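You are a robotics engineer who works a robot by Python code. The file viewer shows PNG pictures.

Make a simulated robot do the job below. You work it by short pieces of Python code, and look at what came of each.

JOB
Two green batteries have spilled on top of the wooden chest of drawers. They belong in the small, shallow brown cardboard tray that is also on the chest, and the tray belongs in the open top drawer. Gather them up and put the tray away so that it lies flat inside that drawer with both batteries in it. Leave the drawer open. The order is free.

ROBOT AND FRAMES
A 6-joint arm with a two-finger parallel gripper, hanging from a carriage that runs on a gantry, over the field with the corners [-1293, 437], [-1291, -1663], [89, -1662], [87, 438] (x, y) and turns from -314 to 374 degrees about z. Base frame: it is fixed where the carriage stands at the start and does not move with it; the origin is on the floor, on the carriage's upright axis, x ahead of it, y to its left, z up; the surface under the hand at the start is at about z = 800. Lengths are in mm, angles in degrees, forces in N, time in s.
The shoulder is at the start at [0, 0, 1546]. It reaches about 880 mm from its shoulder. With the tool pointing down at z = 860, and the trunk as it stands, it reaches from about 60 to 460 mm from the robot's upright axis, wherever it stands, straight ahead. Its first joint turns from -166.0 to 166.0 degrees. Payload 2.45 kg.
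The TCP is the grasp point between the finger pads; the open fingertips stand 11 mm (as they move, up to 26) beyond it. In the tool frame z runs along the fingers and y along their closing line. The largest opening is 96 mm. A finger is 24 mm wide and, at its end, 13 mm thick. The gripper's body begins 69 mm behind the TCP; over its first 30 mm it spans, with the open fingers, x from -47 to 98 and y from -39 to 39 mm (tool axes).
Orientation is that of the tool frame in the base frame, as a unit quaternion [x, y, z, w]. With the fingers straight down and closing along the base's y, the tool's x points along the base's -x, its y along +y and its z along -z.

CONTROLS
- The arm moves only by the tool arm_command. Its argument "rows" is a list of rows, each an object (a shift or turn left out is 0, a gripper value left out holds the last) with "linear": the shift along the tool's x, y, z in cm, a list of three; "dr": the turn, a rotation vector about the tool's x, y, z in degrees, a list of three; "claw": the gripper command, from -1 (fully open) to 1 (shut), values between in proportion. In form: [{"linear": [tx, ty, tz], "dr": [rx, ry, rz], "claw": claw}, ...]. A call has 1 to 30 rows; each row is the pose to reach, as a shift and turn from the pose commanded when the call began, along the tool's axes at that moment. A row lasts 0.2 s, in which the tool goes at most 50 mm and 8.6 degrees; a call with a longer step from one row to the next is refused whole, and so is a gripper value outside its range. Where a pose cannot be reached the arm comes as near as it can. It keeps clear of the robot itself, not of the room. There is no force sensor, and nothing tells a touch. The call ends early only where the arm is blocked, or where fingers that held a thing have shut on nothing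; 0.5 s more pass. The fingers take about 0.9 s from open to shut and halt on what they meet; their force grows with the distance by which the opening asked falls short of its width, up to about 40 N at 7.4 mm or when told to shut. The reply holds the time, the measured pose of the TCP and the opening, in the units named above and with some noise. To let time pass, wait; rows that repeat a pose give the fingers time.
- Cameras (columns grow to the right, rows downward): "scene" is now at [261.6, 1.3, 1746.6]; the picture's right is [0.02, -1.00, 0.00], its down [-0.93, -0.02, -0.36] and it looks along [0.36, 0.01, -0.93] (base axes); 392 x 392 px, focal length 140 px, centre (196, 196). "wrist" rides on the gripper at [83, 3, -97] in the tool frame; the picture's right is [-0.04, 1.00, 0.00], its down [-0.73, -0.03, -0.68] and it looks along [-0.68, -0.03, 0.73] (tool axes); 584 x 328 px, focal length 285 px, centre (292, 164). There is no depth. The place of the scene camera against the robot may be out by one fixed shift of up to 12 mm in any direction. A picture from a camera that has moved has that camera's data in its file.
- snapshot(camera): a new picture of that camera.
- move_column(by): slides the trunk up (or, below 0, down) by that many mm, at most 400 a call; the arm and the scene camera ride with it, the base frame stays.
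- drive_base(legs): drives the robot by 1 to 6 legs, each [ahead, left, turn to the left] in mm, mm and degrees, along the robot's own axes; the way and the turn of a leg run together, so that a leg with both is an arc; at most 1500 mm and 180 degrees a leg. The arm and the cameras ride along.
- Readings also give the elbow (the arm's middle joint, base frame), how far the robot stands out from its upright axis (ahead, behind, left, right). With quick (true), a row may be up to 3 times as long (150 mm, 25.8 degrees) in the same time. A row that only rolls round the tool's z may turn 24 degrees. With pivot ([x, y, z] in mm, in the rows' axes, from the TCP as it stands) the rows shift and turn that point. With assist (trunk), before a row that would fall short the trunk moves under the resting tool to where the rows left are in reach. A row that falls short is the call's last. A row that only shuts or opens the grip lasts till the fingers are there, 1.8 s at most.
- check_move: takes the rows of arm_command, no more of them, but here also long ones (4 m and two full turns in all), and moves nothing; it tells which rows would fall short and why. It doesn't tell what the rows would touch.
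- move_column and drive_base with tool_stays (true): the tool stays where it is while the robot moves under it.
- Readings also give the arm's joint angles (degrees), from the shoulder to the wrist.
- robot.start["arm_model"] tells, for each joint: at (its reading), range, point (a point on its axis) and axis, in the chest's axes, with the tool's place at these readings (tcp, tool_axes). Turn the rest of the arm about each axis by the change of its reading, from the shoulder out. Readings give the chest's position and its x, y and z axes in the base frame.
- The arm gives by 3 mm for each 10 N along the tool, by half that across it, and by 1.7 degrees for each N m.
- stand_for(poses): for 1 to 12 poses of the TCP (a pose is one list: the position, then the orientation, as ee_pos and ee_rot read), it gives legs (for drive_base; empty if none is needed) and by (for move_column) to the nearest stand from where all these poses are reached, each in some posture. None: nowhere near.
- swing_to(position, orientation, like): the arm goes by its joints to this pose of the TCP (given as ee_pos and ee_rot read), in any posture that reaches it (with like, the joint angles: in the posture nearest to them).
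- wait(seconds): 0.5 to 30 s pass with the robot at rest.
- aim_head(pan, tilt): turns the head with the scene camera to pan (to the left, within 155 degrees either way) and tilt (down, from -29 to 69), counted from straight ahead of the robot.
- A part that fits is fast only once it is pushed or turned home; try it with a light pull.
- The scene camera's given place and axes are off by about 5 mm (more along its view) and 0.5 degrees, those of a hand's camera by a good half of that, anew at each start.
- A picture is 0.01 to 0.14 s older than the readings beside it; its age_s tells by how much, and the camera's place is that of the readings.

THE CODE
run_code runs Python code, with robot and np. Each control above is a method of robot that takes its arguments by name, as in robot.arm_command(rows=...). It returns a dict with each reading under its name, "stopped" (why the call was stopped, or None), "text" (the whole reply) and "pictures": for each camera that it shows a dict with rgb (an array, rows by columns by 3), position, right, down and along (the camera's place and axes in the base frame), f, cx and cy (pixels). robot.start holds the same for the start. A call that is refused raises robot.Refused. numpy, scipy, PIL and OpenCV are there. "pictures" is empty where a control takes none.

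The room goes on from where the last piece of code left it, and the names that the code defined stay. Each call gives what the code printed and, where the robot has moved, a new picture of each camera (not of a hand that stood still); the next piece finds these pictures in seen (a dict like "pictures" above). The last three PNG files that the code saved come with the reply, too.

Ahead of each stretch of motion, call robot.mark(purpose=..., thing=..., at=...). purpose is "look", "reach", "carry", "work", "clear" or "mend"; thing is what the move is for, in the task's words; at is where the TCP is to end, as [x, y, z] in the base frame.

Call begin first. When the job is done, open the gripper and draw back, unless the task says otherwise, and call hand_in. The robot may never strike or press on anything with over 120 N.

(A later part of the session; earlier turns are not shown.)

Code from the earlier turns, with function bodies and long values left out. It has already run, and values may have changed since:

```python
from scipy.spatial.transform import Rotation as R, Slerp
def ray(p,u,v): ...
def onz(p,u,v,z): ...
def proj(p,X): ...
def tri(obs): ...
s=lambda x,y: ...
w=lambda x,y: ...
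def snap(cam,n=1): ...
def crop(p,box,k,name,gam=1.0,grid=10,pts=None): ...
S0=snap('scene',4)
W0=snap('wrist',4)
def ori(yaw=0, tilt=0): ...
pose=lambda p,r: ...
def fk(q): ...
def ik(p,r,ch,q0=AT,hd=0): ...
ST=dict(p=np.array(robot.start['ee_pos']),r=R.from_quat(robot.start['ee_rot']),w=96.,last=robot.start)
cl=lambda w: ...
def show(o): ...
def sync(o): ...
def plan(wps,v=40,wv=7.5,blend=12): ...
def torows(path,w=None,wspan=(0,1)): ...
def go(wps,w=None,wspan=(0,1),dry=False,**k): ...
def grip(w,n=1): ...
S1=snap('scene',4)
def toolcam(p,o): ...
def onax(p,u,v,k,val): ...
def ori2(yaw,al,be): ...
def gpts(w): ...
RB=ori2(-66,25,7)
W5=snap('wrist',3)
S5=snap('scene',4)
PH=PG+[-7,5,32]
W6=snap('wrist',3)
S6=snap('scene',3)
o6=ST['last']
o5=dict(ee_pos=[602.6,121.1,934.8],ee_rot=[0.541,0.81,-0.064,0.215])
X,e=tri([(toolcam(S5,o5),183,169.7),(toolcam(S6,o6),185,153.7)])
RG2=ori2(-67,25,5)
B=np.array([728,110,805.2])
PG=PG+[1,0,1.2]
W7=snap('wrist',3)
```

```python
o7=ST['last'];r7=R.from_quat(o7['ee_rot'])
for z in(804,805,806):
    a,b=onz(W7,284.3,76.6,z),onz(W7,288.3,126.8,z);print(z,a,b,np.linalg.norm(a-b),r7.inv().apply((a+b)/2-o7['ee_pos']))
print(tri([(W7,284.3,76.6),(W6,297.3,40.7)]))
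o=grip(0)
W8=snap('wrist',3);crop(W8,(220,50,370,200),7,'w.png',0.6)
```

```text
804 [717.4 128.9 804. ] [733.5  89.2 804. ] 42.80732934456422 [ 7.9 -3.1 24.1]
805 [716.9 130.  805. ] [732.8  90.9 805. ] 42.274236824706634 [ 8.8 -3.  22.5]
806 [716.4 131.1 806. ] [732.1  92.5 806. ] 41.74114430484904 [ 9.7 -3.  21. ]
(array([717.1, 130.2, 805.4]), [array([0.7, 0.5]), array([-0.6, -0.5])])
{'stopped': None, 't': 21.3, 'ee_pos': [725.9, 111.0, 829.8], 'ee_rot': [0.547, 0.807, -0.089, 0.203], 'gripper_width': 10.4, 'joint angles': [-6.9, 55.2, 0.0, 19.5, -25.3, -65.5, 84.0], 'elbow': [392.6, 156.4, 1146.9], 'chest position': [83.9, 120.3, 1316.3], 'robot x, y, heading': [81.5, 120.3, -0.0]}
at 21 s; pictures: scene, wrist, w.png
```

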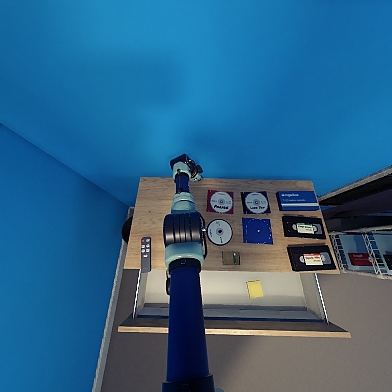

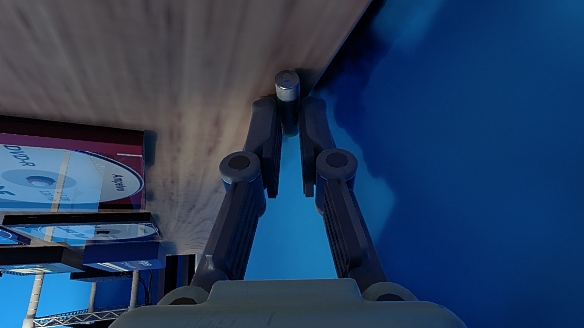

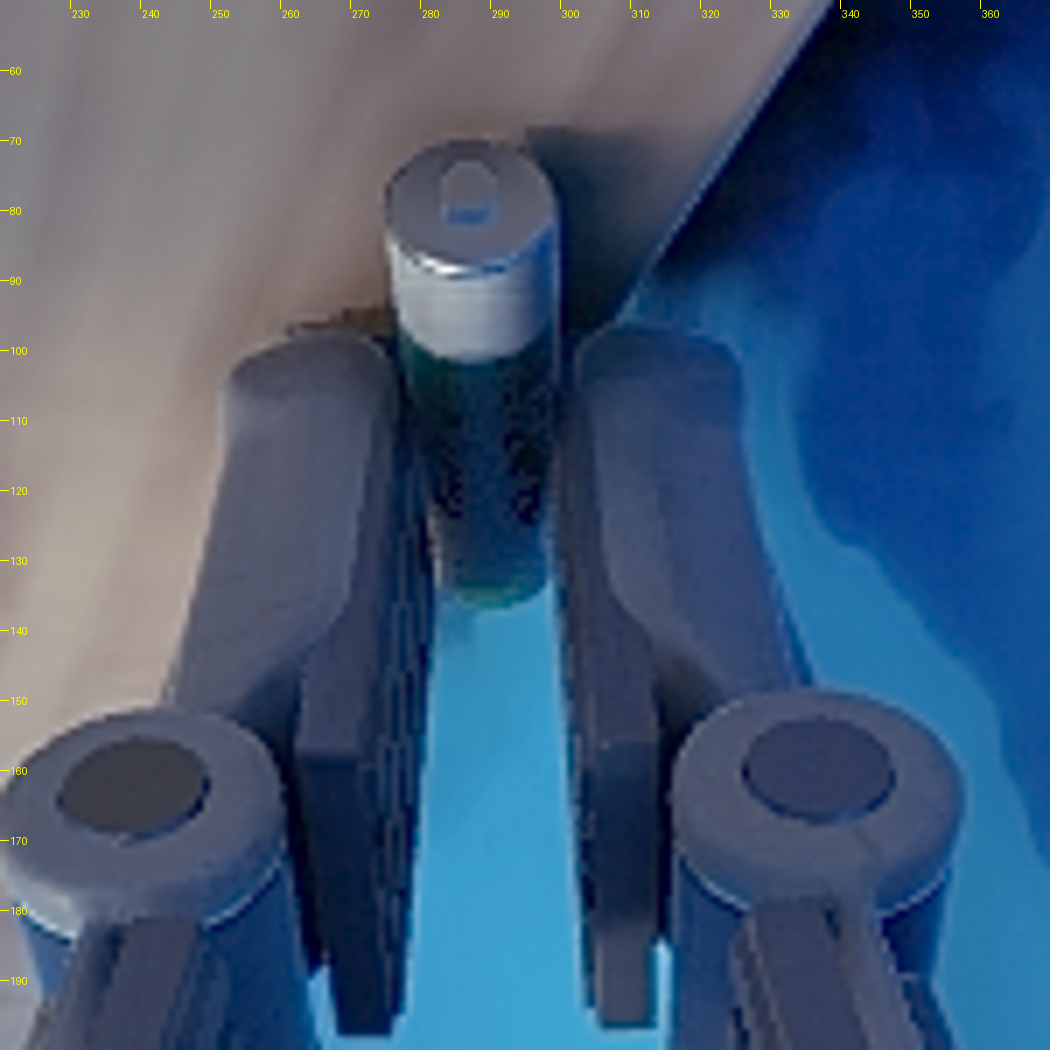

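```python
o8=ST['last'];r8=R.from_quat(o8['ee_rot'])
a,b=onz(W8,287.2,79.7,805.2),onz(W8,290,128.7,805.2)
BT=r8.inv().apply((a+b)/2-o8['ee_pos']);print(BT)
RT=ori2(0,25,0);PT=np.array([310.5,-28,807.5])-RT.apply(BT);print(PT)
wps=[(PG+[-14,0,28],RG2),([640,100,905],ori2(-60,25,5)),([PT[0]+15,PT[1],905],RT),(PT+[0,0,24],RT)]
go(wps,dry=True,v=36)
robot.mark(purpose='carry',thing='green battery by the wall',at=PT.round().tolist())
o=go(wps,v=36)
W9=snap('wrist',3);crop(W9,(170,20,390,200),5,'w.png',0.7)
```

```text
[10.5 -2.3 22.1]
[310.6 -25.7 832. ]
16 every row is in reach
{'stopped': None, 't': 24.8, 'ee_pos': [308.2, -25.3, 857.5], 'ee_rot': [0.003, 0.977, -0.002, 0.215], 'gripper_width': 10.4, 'joint angles': [47.5, -21.8, 0.0, 134.6, 18.0, -94.9, -42.7], 'elbow': [19.1, 190.5, 975.0], 'chest position': [83.8, 120.3, 1316.4], 'robot x, y, heading': [81.4, 120.3, -0.0]}
at 25 s; pictures: scene, wrist, w.png
```

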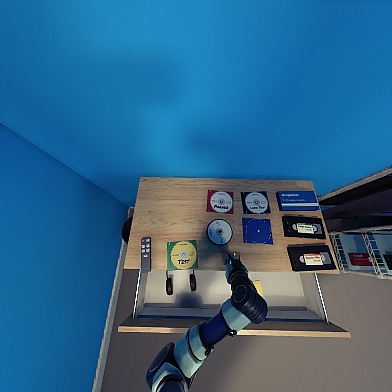

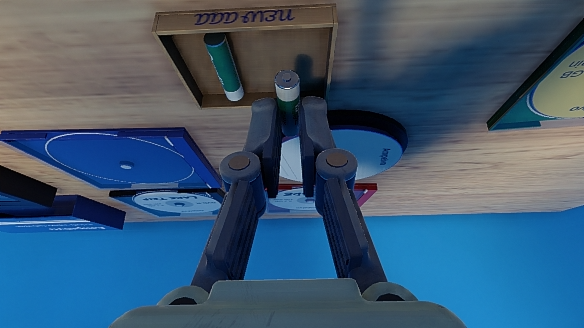

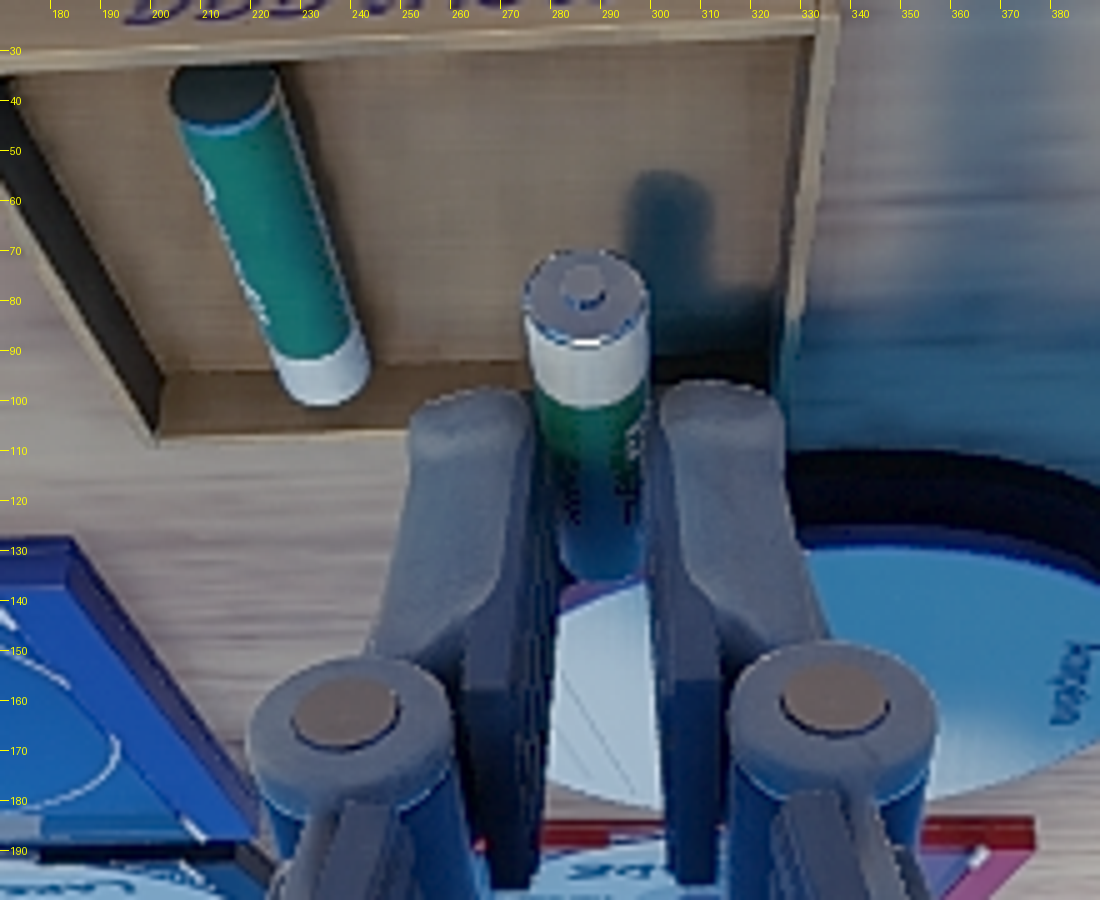

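```python
o9=ST['last'];r9=R.from_quat(o9['ee_rot'])
for z in(811,812.5):
    print('rim inner',onz(W9,333,27,z),onz(W9,201.5,107.3,z),onz(W9,158,35.5,z))
print('b1',onz(W9,214.7,39,807.3),onz(W9,234.5,95.5,807.3))
c=r9.apply(BT)+o9['ee_pos'];print(c,onz(W9,287.2,79.5,c[2]),onz(W9,290,128.7,c[2]))
```

```text
rim inner [284.3  -6.7 811. ] [340.  -82.3 811. ] [284.5 -82.6 811. ]
rim inner [283.   -6.9 812.5] [337.8 -81.4 812.5] [283.1 -81.6 812.5]
b1 [291.3 -60.  807.3] [334.5 -60.8 807.3]
[308.  -27.6 833. ] [289.9 -26.7 833. ] [331.4 -27.6 833. ]
at 25 s; pictures: none, as the robot has not moved
```

```python
o=go([(ST['p']+[1.2,-3,-10],None),(ST['p']+[1.2,-3,-25],None)],v=13,blend=3)
robot.mark(purpose='clear',thing='green battery by the wall',at=[311,-29,911])
o=grip(16.5)
o=robot.move_column(by=80);sync(o)
W10=snap('wrist',3);S10=snap('scene',4);crop(S10,(150,210,300,350),8,'s.png',0.8)
```

```text
{'stopped': None, 't': 26.0, 'ee_pos': [310.3, -28.3, 831.8], 'ee_rot': [0.003, 0.977, -0.002, 0.215], 'gripper_width': 10.4, 'joint angles': [47.8, -22.4, 0.0, 130.0, 18.0, -90.1, -44.6], 'elbow': [18.3, 196.6, 975.2], 'chest position': [83.8, 120.3, 1316.4], 'robot x, y, heading': [81.4, 120.3, -0.0]}
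{'stopped': None, 't': 26.5, 'ee_pos': [310.1, -27.8, 831.8], 'ee_rot': [0.003, 0.977, -0.001, 0.215], 'gripper_width': 16.7, 'joint angles': [48.0, -22.3, 0.0, 129.9, 18.1, -90.2, -44.8], 'elbow': [16.0, 195.2, 975.4], 'chest position': [83.8, 120.3, 1316.4], 'robot x, y, heading': [81.4, 120.3, -0.0]}
{'stopped': None, 't': 28.1, 'ee_pos': [309.9, -28.4, 911.1], 'ee_rot': [0.003, 0.977, -0.001, 0.215], 'gripper_width': 16.7, 'joint angles': [47.9, -22.3, 0.0, 130.1, 18.0, -90.4, -44.6], 'elbow': [16.3, 195.5, 1055.4], 'chest position': [83.6, 120.4, 1395.6], 'robot x, y, heading': [81.4, 120.3, -0.0]}
at 28 s; pictures: scene, wrist, s.png
```

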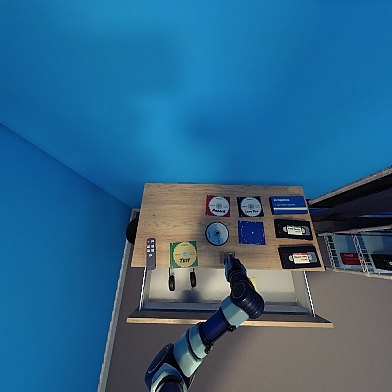

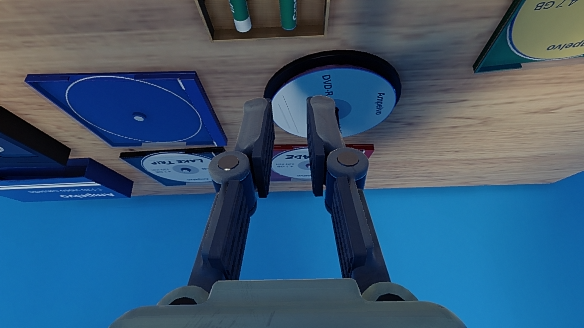

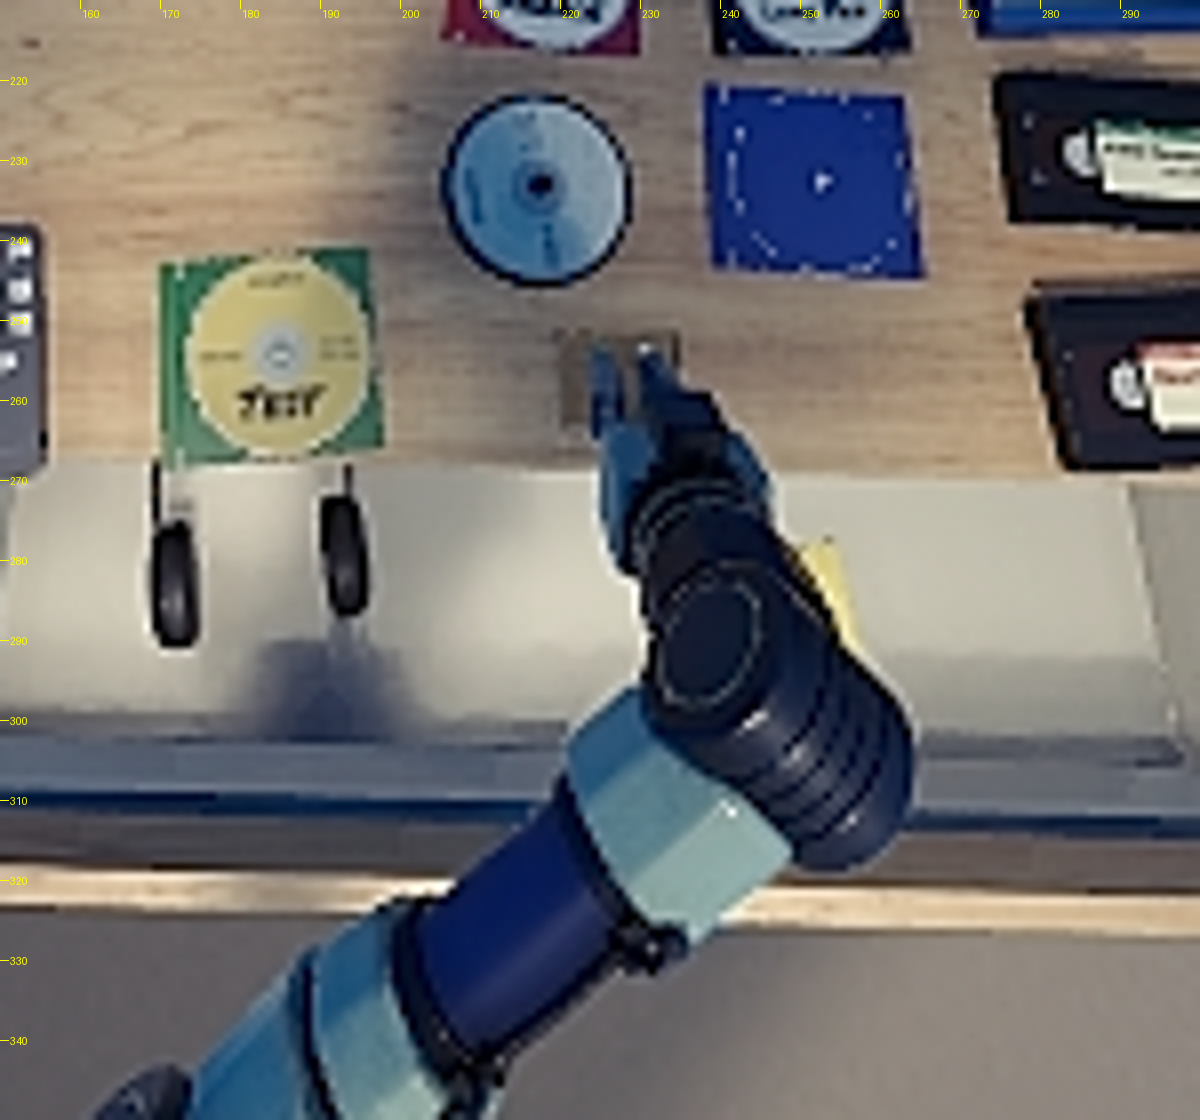

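```python
RY=ori(-90);ch=np.array(ST['last']['chest position'])
for p in([311,-41,858],[311,-41,824],[311,-41,852],[160,-40,852],[160,-40,740],[160,-40,625]): print(p,*ik(p,RY,ch))
print('tray corner',onz(W10,212.5,40.5,811),onz(W10,325,35.5,811))
wps=[([311,-41,856],RY)]
go(wps,w=82,dry=True)
robot.mark(purpose='reach',thing='cardboard tray',at=[311,-41,824])
o=go(wps,w=82)
W11=snap('wrist',3);crop(W11,(150,0,430,200),4,'w.png',0.7)
```

```text
[311, -41, 858] [  35.4   -9.9    0.   114.     0.  -104.2   54.6] 0.0 [  63.3  134.8 1040.6]
[311, -41, 824] [ 35.4 -10.3   0.  108.    0.  -97.7  54.6] 0.0 [  61.3  136.2 1040.8]
[311, -41, 852] [  35.4  -10.     0.   113.     0.  -103.    54.6] 0.0 [  62.7  135.2 1040.7]
[160, -40, 852] [ 64.5 -27.    0.  125.7   0.  -98.7  25.5] 0.0 [  28.4  236.3 1063.7]
[160, -40, 740] [ 64.5 -24.4   0.  102.8   0.  -78.5  25.5] 0.0 [  35.   222.3 1058.1]
[160, -40, 625] [ 64.5 -15.    0.   71.6   0.  -56.6  25.5] 0.0 [  59.4  171.2 1044.2]
tray corner [339.3 -82.1 811. ] [339.7  -5.2 811. ]
14 every row is in reach
{'stopped': None, 't': 31.2, 'ee_pos': [310.8, -40.4, 857.8], 'ee_rot': [0.707, 0.708, 0.001, 0.001], 'gripper_width': 82.0, 'joint angles': [35.4, -9.7, 0.0, 113.8, 0.2, -104.0, 54.5], 'elbow': [62.9, 133.6, 1041.6], 'chest position': [83.7, 120.3, 1395.5], 'robot x, y, heading': [81.5, 120.2, -0.0]}
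at 31 s; pictures: scene, wrist, w.png
```

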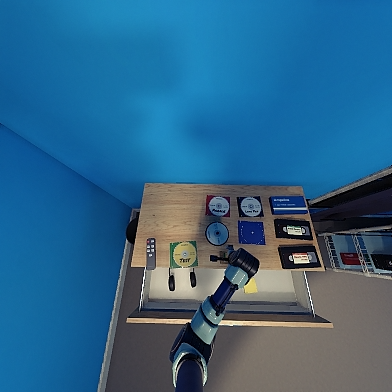

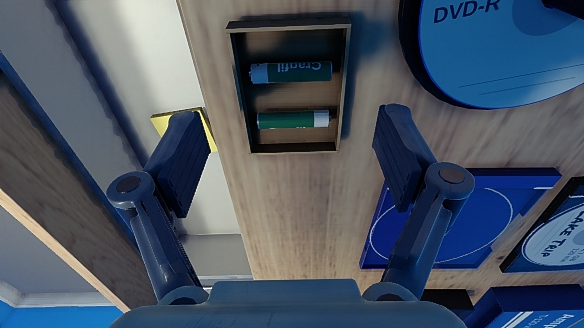

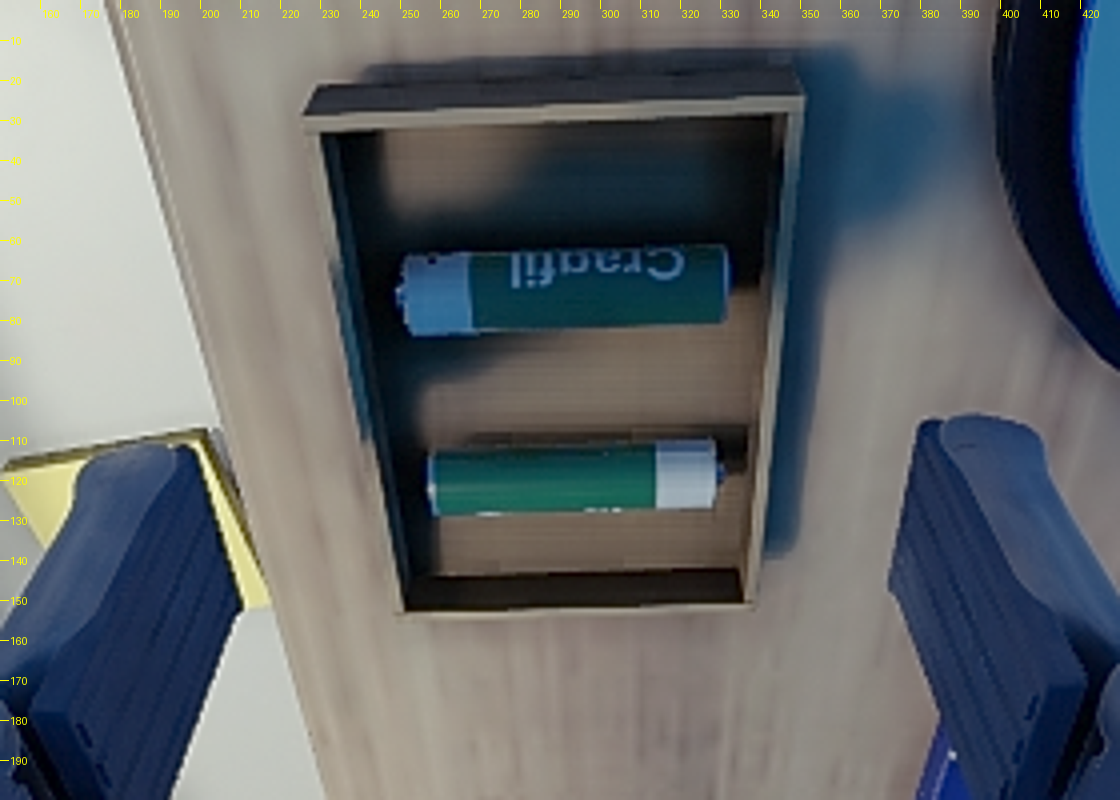

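```python
C=np.array([onz(W11,u,v,811) for u,v in[(225.5,29),(351,23.5),(339,152.5),(248.7,155)]]);print(C,C.mean(0))
print('top front edge',onz(W11,176,0,795),onz(W11,231.5,200,795))
print('note corner',tri([(W11,199,111),(S5,247.3,282.4),(S0,218.8,262.3)]),tri([(W11,150.7,118),(S5,250.2,298.3),(S0,220.5,273.3)]))
for z in(600,610,620,630): print(z,onz(W11,199,111,z),onz(W11,150.7,118,z),np.linalg.norm(onz(W11,199,111,z)-onz(W11,150.7,118,z)),onz(W11,201.5,107,z-8))
crop(W11,(0,0,292,328),3,'w.png',0.7,20)
for z in(750,775): print('front panel',z,onz(W11,0,190,z),onz(W11,120,310,z),onz(S10,170,318.7,z),onz(S1,185,290,z))
```

```text
[[280.3  -2.2 811. ]
 [340.3  -2.  811. ]
 [340.6 -82.5 811. ]
 [280.2 -82.4 811. ]] [310.3 -42.3 811. ]
top front edge [254.5   7.5 795. ] [ 254.3 -146.8  795. ]
note corner (array([ 182.3, -165.9,  620.4]), [array([2.4, 1.1]), array([-0.1,  0.4]), array([-0.2,  0.1])]) (array([ 110.5, -174.7,  619.6]), [array([1.6, 0.9]), array([ 0.1, -0. ]), array([-0.3,  0.3])])
600 [ 171.2 -176.6  600. ] [  96.9 -185.8  600. ] 74.86702200903775 [ 173.4 -174.9  592. ]
610 [ 175.2 -170.5  610. ] [ 103.  -179.4  610. ] 72.76342487475746 [ 177.2 -169.   602. ]
620 [ 179.2 -164.3  620. ] [ 109.1 -173.   620. ] 70.65982774047708 [ 181.1 -163.   612. ]
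630 [ 183.2 -158.2  630. ] [ 115.2 -166.6  630. ] 68.55623060619672 [ 185.  -157.1  622. ]
front panel 750 [  -6.7 -173.7  750. ] [ -25.6 -503.5  750. ] [ 32.2 241.4 750. ] [ 35.  63. 750.]
front panel 775 [  32.2 -147.5  775. ] [  15.6 -437.3  775. ] [ 41.4 237.9 775. ] [ 40.7  61.4 775. ]
at 31 s; pictures: w.png
```

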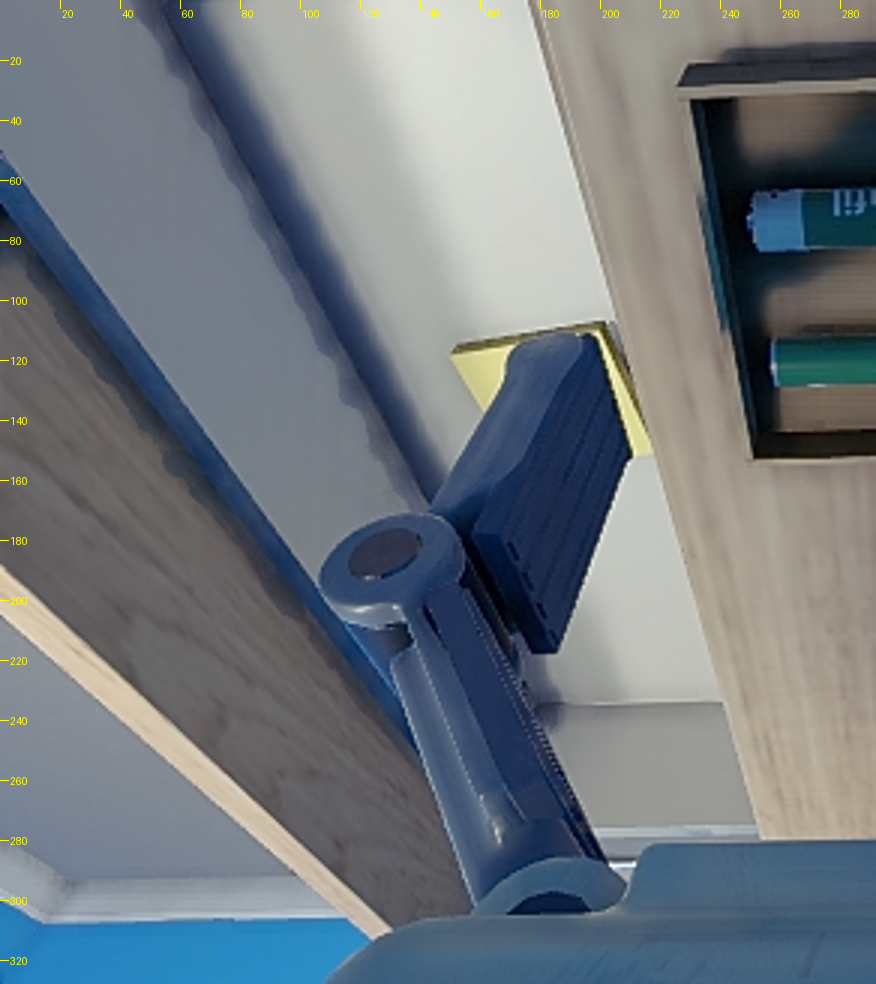

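```python
o=go([([312,-41.7,823.3],RY)],v=18)
o=grip(56.5)
W12=snap('wrist',3);crop(W12,(150,20,430,220),4,'w.png',0.7)
```

```text
{'stopped': None, 't': 32.4, 'ee_pos': [313.0, -42.3, 824.0], 'ee_rot': [0.705, 0.709, 0.001, 0.0], 'gripper_width': 82.0, 'joint angles': [35.4, -9.9, 0.0, 107.6, 0.2, -97.6, 54.3], 'elbow': [63.3, 133.9, 1041.3], 'chest position': [83.5, 120.5, 1395.5], 'robot x, y, heading': [81.5, 120.3, -0.0]}
{'stopped': None, 't': 33.4, 'ee_pos': [313.0, -42.5, 824.0], 'ee_rot': [0.705, 0.709, 0.002, 0.0], 'gripper_width': 60.0, 'joint angles': [35.5, -9.9, 0.0, 107.6, 0.2, -97.6, 54.2], 'elbow': [63.2, 136.2, 1042.0], 'chest position': [83.6, 120.5, 1395.5], 'robot x, y, heading': [81.4, 120.3, -0.0]}
at 33 s; pictures: scene, wrist, w.png
```

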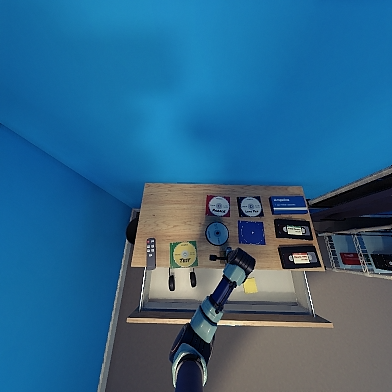

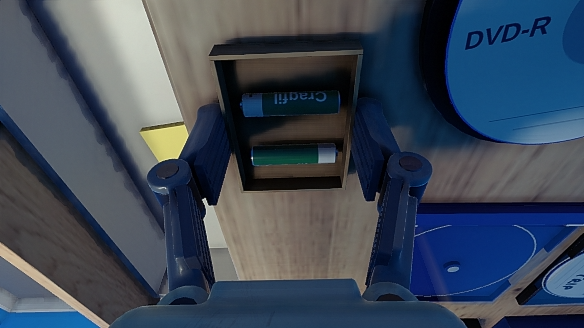

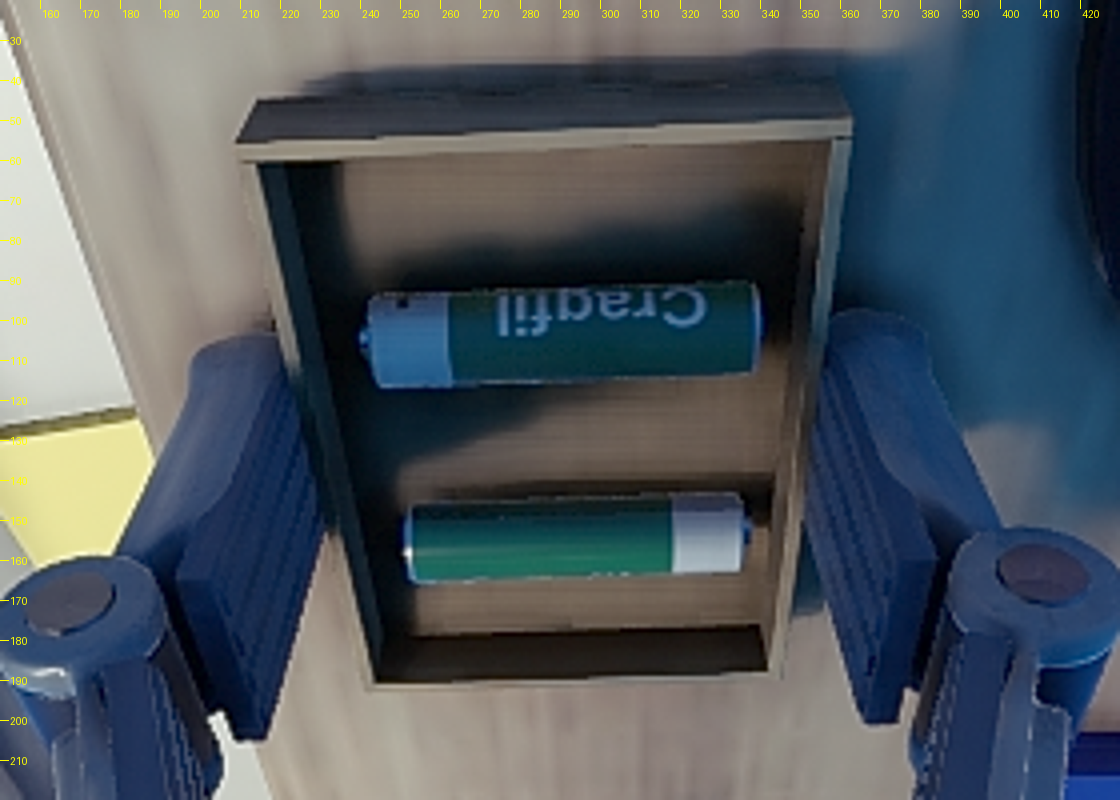

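```python
wps=[([312,-41.7,853],RY),([160,-42,853],RY),([160,-42,668],RY)]
go(wps,dry=True,v=24)
robot.mark(purpose='carry',thing='cardboard tray',at=[160,-42,630])
o=go(wps,v=24,blend=16)
W13=snap('wrist',3);crop(W13,(150,20,430,290),4,'w.png',0.7)
crop(W11,(140,95,230,160),12,'a.png',0.9,5)
```

```text
17 every row is in reach
{'stopped': None, 't': 37.2, 'ee_pos': [160.3, -43.1, 668.5], 'ee_rot': [0.705, 0.709, 0.002, 0.0], 'gripper_width': 60.0, 'joint angles': [65.0, -18.9, 0.0, 84.5, 0.2, -65.6, 24.6], 'elbow': [49.0, 193.3, 1046.9], 'chest position': [83.6, 120.4, 1395.6], 'robot x, y, heading': [81.4, 120.3, -0.0]}
at 37 s; pictures: scene, wrist, w.png, a.png
```

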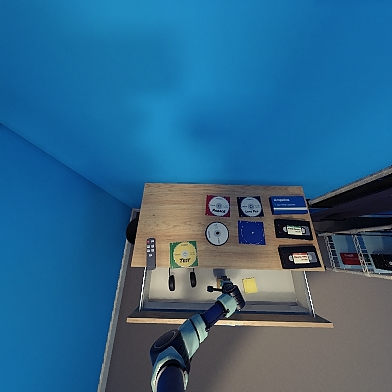

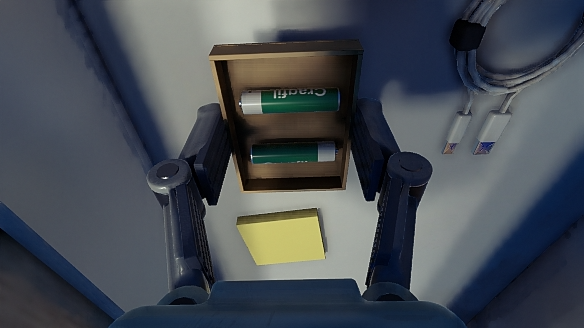

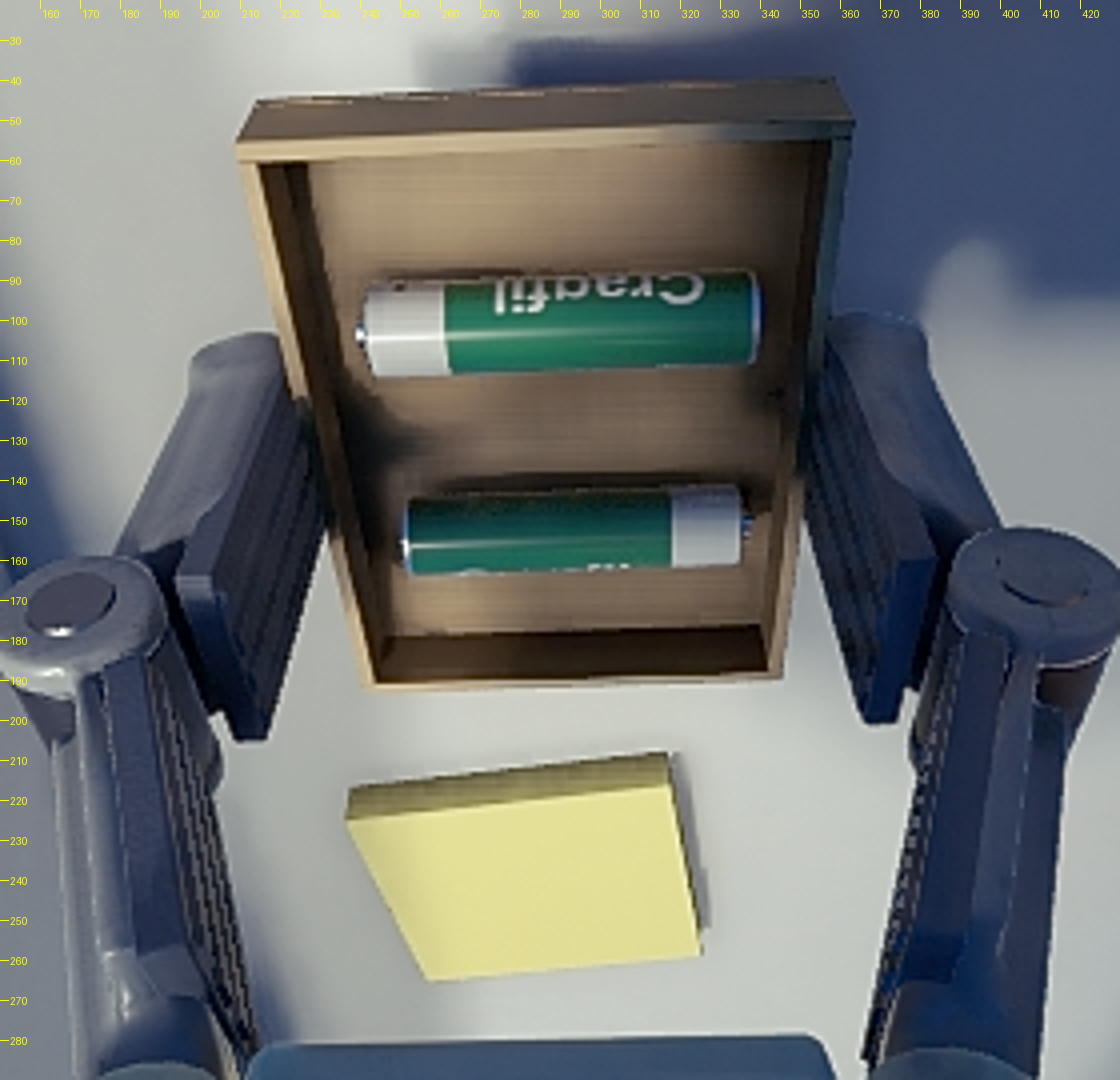

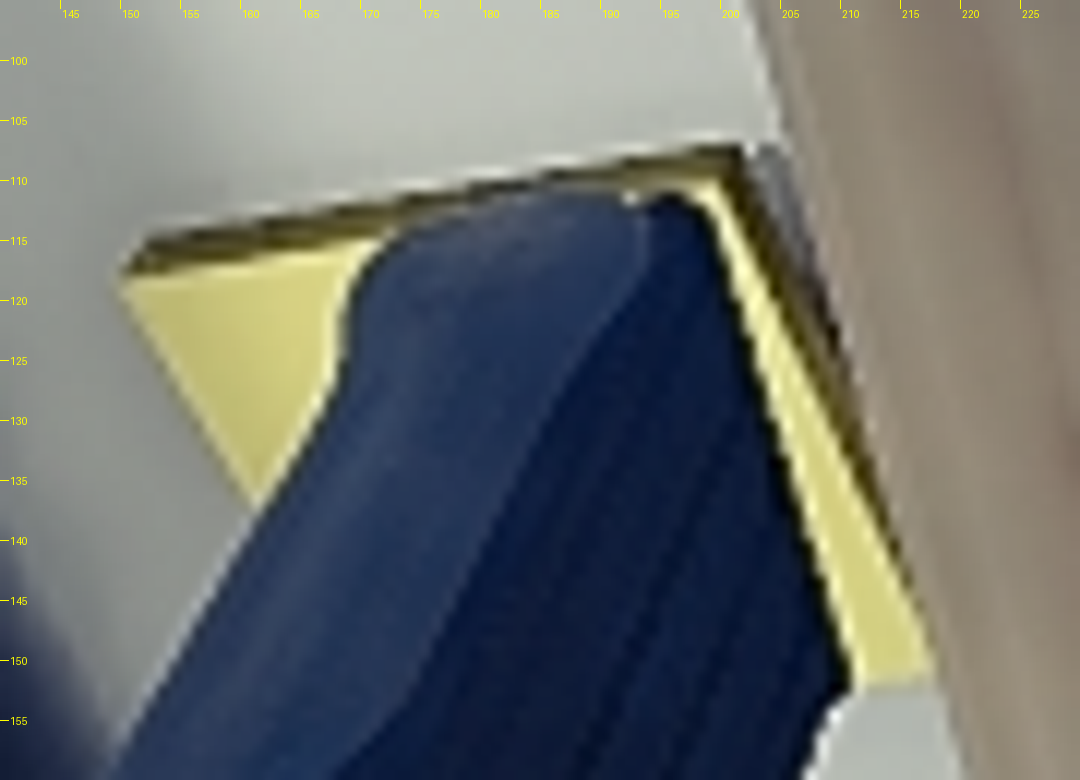

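```python
def fix(p,mode):
    q=dict(p)
    if mode==1: q['position']=p['position']+2.3*p['right']
    if mode==2: q['cx']=p['cx']-2.3;q['position']=p['position']+1.15*p['right']
    return q
for m in(0,1,2):
    A_,B_=fix(W11,m),fix(W13,m)
    print(m,'bottom',tri([(A_,202,106.8),(B_,316.7,207.7)]),tri([(A_,152.5,114.7),(B_,237.3,217)]))
    print(m,'top',tri([(A_,199.8,110),(B_,317.3,215.7)]),tri([(A_,149.7,118.2),(B_,236.3,225)]),tri([(A_,218.3,151.3),(B_,325.3,258.5)]))
for z in(600,605,610,615):
    Q=np.array([onz(W13,u,v,z) for u,v in[(317.3,215.7),(236.3,225),(257,265.3),(325.3,258.5)]]);print(z,np.linalg.norm(Q-np.roll(Q,1,0),axis=1),Q[0])
print('cable',onz(W13,443,152,603),onz(W13,450,35,610))
```

```text
0 bottom (array([ 178.3, -168.6,  601.1]), [array([ 0.3, -0.4]), array([-0.5,  0.6])]) (array([ 103.2, -178.9,  601.6]), [array([ 0.3, -0.2]), array([-0.5,  0.4])])
0 top (array([ 178. , -167.4,  611.2]), [array([ 0.4, -0.4]), array([-0.7,  0.7])]) (array([ 103.5, -178. ,  611.6]), [array([ 0.6, -0.4]), array([-0.8,  0.7])]) (array([ 188.3, -242.8,  611.4]), [array([ 0.6, -0.5]), array([-0.8,  0.9])])
1 bottom (array([ 180.6, -168.7,  601.1]), [array([ 0.3, -0.4]), array([-0.5,  0.6])]) (array([ 105.5, -179. ,  601.6]), [array([ 0.3, -0.2]), array([-0.5,  0.4])])
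1 top (array([ 180.3, -167.5,  611.3]), [array([ 0.4, -0.4]), array([-0.7,  0.7])]) (array([ 105.8, -178.1,  611.6]), [array([ 0.6, -0.4]), array([-0.8,  0.7])]) (array([ 190.6, -242.9,  611.4]), [array([ 0.6, -0.5]), array([-0.8,  0.9])])
2 bottom (array([ 182. , -169.8,  599.9]), [array([ 0.1, -0.2]), array([-0.3,  0.3])]) (array([ 106.6, -180. ,  600.5]), [array([ 0.1, -0. ]), array([-0.1,  0.1])])
2 top (array([ 181.6, -168.6,  610.1]), [array([ 0.2, -0.2]), array([-0.4,  0.4])]) (array([ 106.8, -179.1,  610.6]), [array([ 0.3, -0.2]), array([-0.5,  0.4])]) (array([ 192.3, -244.1,  610.4]), [array([ 0.4, -0.4]), array([-0.6,  0.6])])
600 [81.  80.5 81.6 80.8] [ 179.7 -181.2  600. ]
605 [78.6 78.1 79.1 78.4] [ 179.2 -174.6  605. ]
610 [76.2 75.7 76.7 76. ] [ 178.7 -168.   610. ]
615 [73.8 73.3 74.3 73.6] [ 178.2 -161.4  615. ]
cable [ 272.  -102.5  603. ] [244.8 -14.6 610. ]
at 37 s; pictures: none, as the robot has not moved
```

```python
robot.mark(purpose='carry',thing='cardboard tray',at=[160,-42,624])
o=go([([160,-42,623.6],RY)],v=13)
W14=snap('wrist',3);crop(W14,(150,20,430,290),4,'w.png',0.7)
```

```text
{'stopped': None, 't': 38.5, 'ee_pos': [160.1, -43.5, 625.1], 'ee_rot': [0.705, 0.709, 0.002, 0.0], 'gripper_width': 60.0, 'joint angles': [64.9, -14.4, 0.0, 71.1, 0.3, -56.7, 24.6], 'elbow': [59.2, 169.1, 1045.1], 'chest position': [83.6, 120.4, 1395.5], 'robot x, y, heading': [81.5, 120.2, -0.0]}
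at 39 s; pictures: scene, wrist, w.png
```

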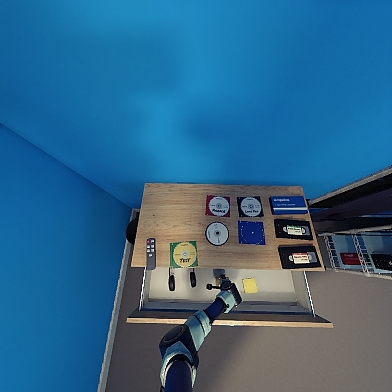

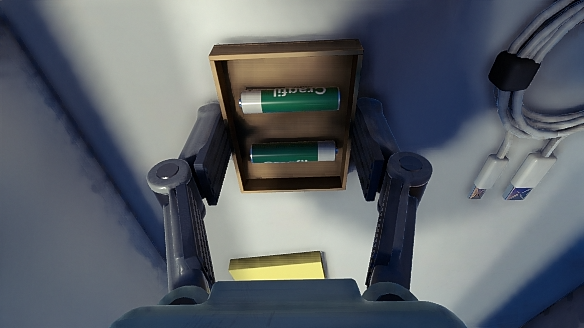

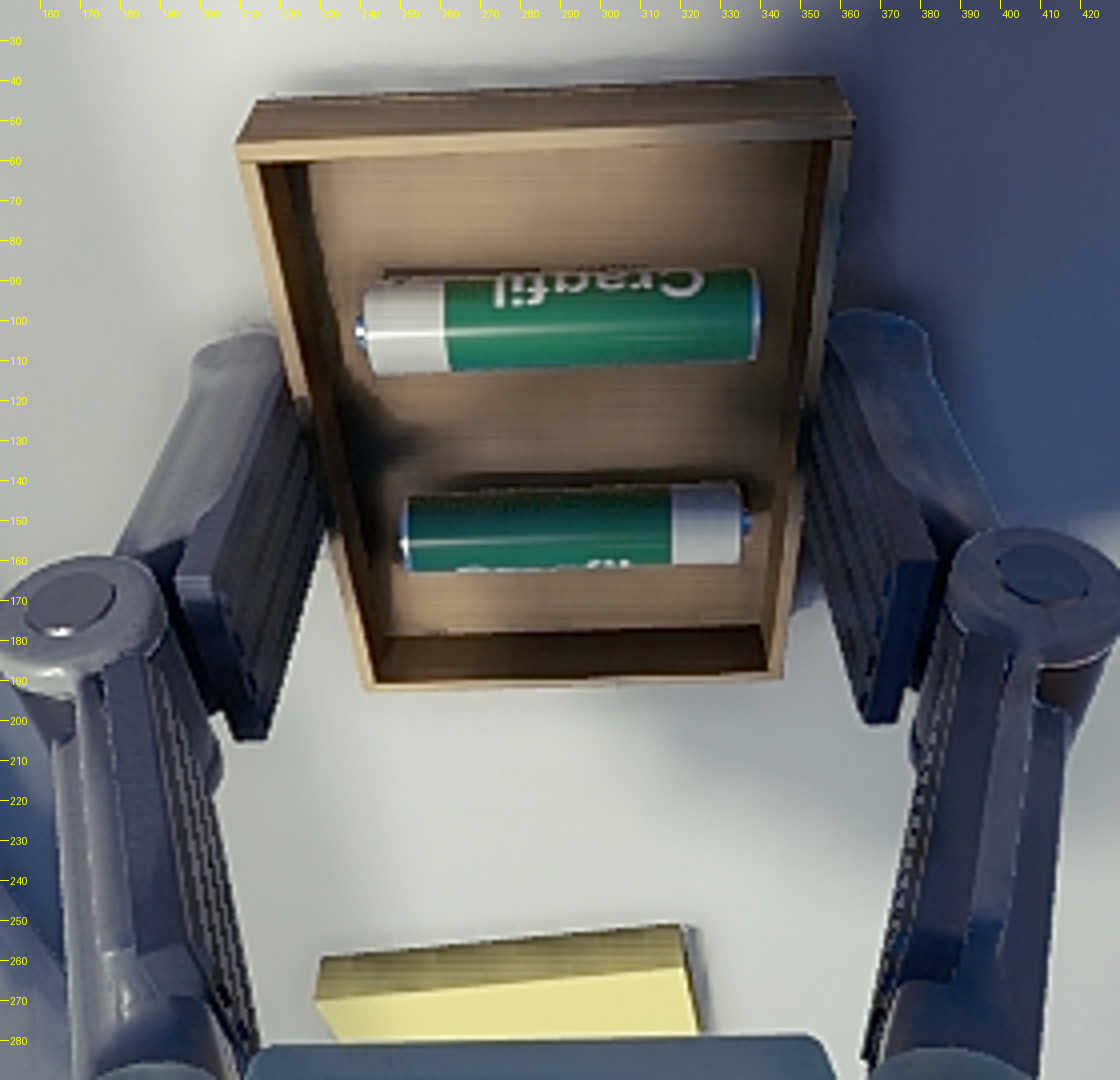

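```python
robot.mark(purpose='clear',thing='cardboard tray',at=[160,-42,890])
o=grip(80)
W15=snap('wrist',2)
o=go([([160,-42,890],RY)],v=38,w=96,wspan=(0.5,1))
S16=snap('scene',4);crop(S16,(120,170,345,340),6,'s.png',0.8)
crop(W15,(150,20,430,290),3,'w.png',0.7)
```

```text
{'stopped': None, 't': 39.3, 'ee_pos': [160.0, -43.2, 625.2], 'ee_rot': [0.705, 0.709, 0.002, 0.0], 'gripper_width': 80.5, 'joint angles': [64.9, -14.5, 0.0, 71.2, 0.3, -56.7, 24.6], 'elbow': [59.2, 169.1, 1045.1], 'chest position': [83.5, 120.5, 1395.5], 'robot x, y, heading': [81.4, 120.3, -0.0]}
{'stopped': None, 't': 41.9, 'ee_pos': [159.5, -42.5, 889.6], 'ee_rot': [0.706, 0.709, -0.003, -0.001], 'gripper_width': 96.2, 'joint angles': [64.5, -25.8, 0.0, 132.3, -0.3, -106.5, 25.1], 'elbow': [29.9, 230.2, 1061.9], 'chest position': [83.5, 120.5, 1395.5], 'robot x, y, heading': [81.4, 120.3, -0.0]}
at 42 s; pictures: scene, wrist, s.png, w.png
```

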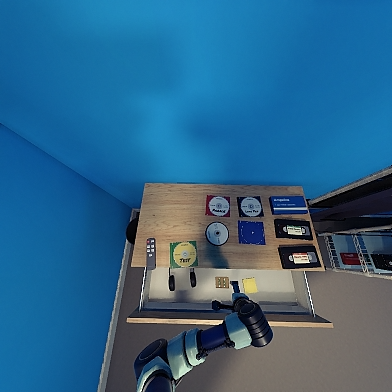

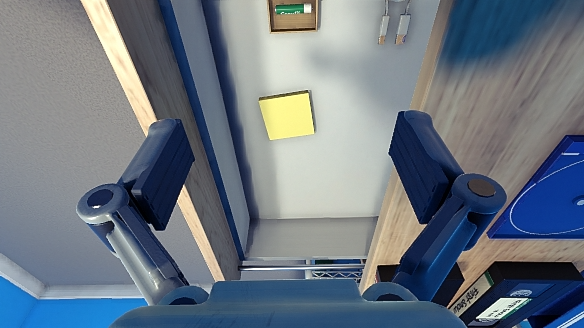

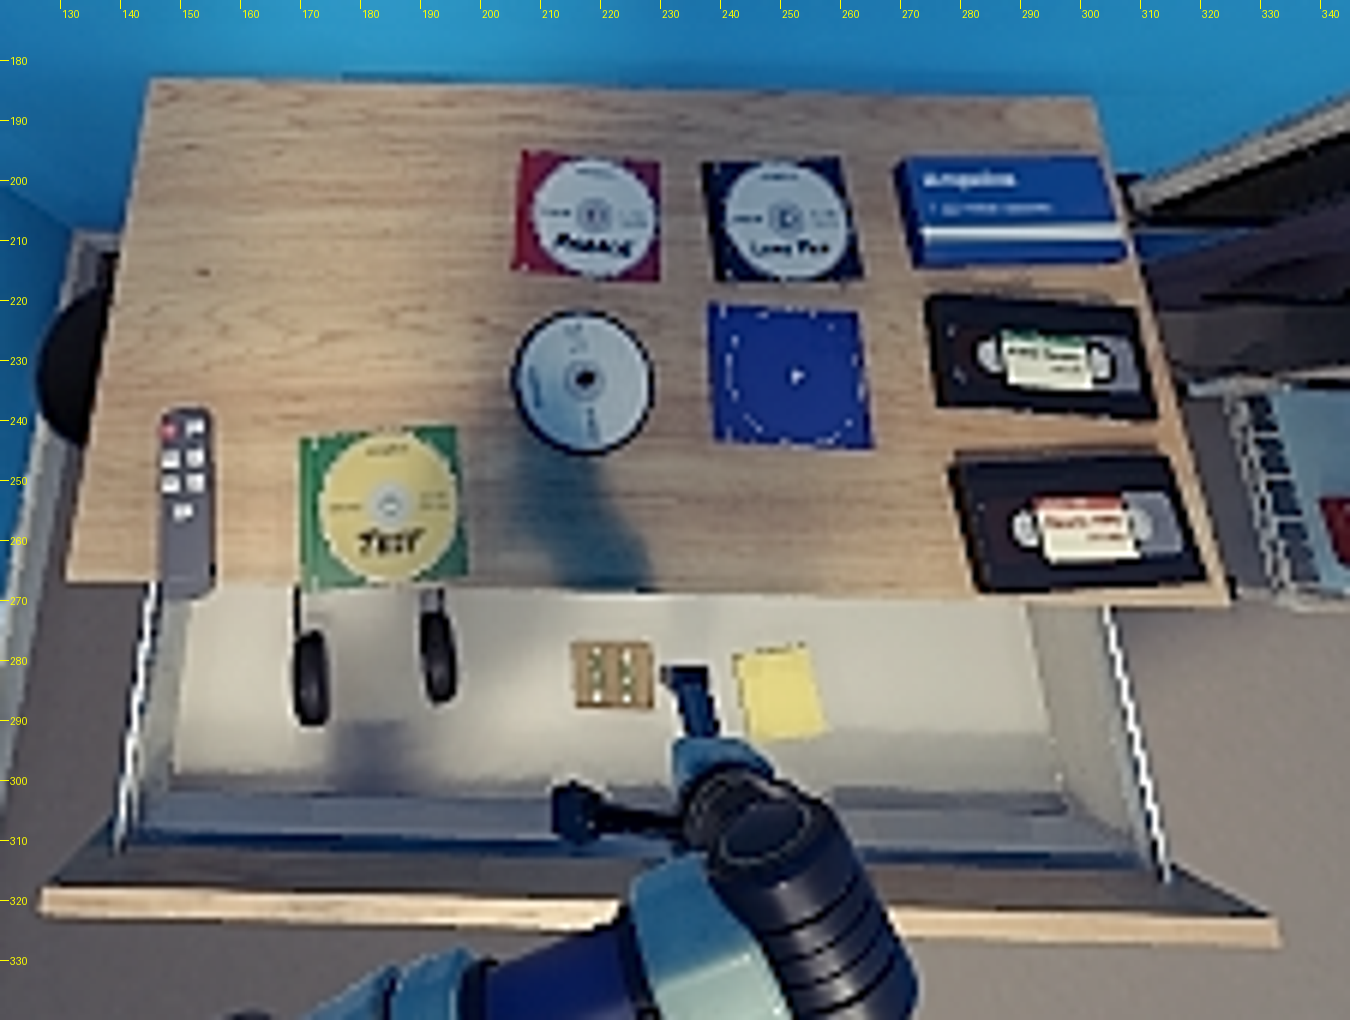

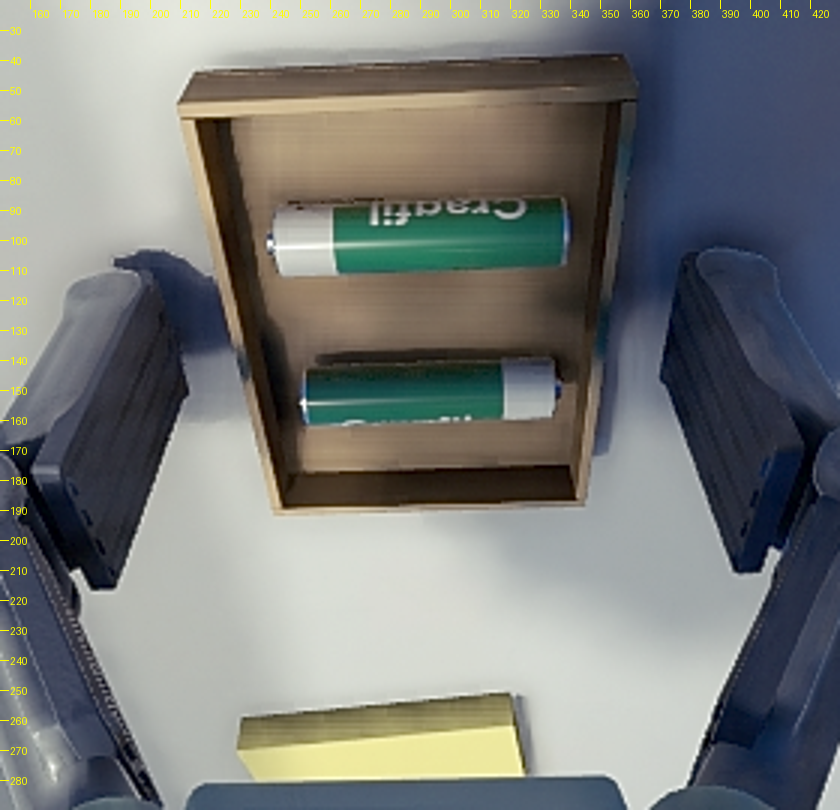

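Request:
hand_in()

```text
Handed in.
```

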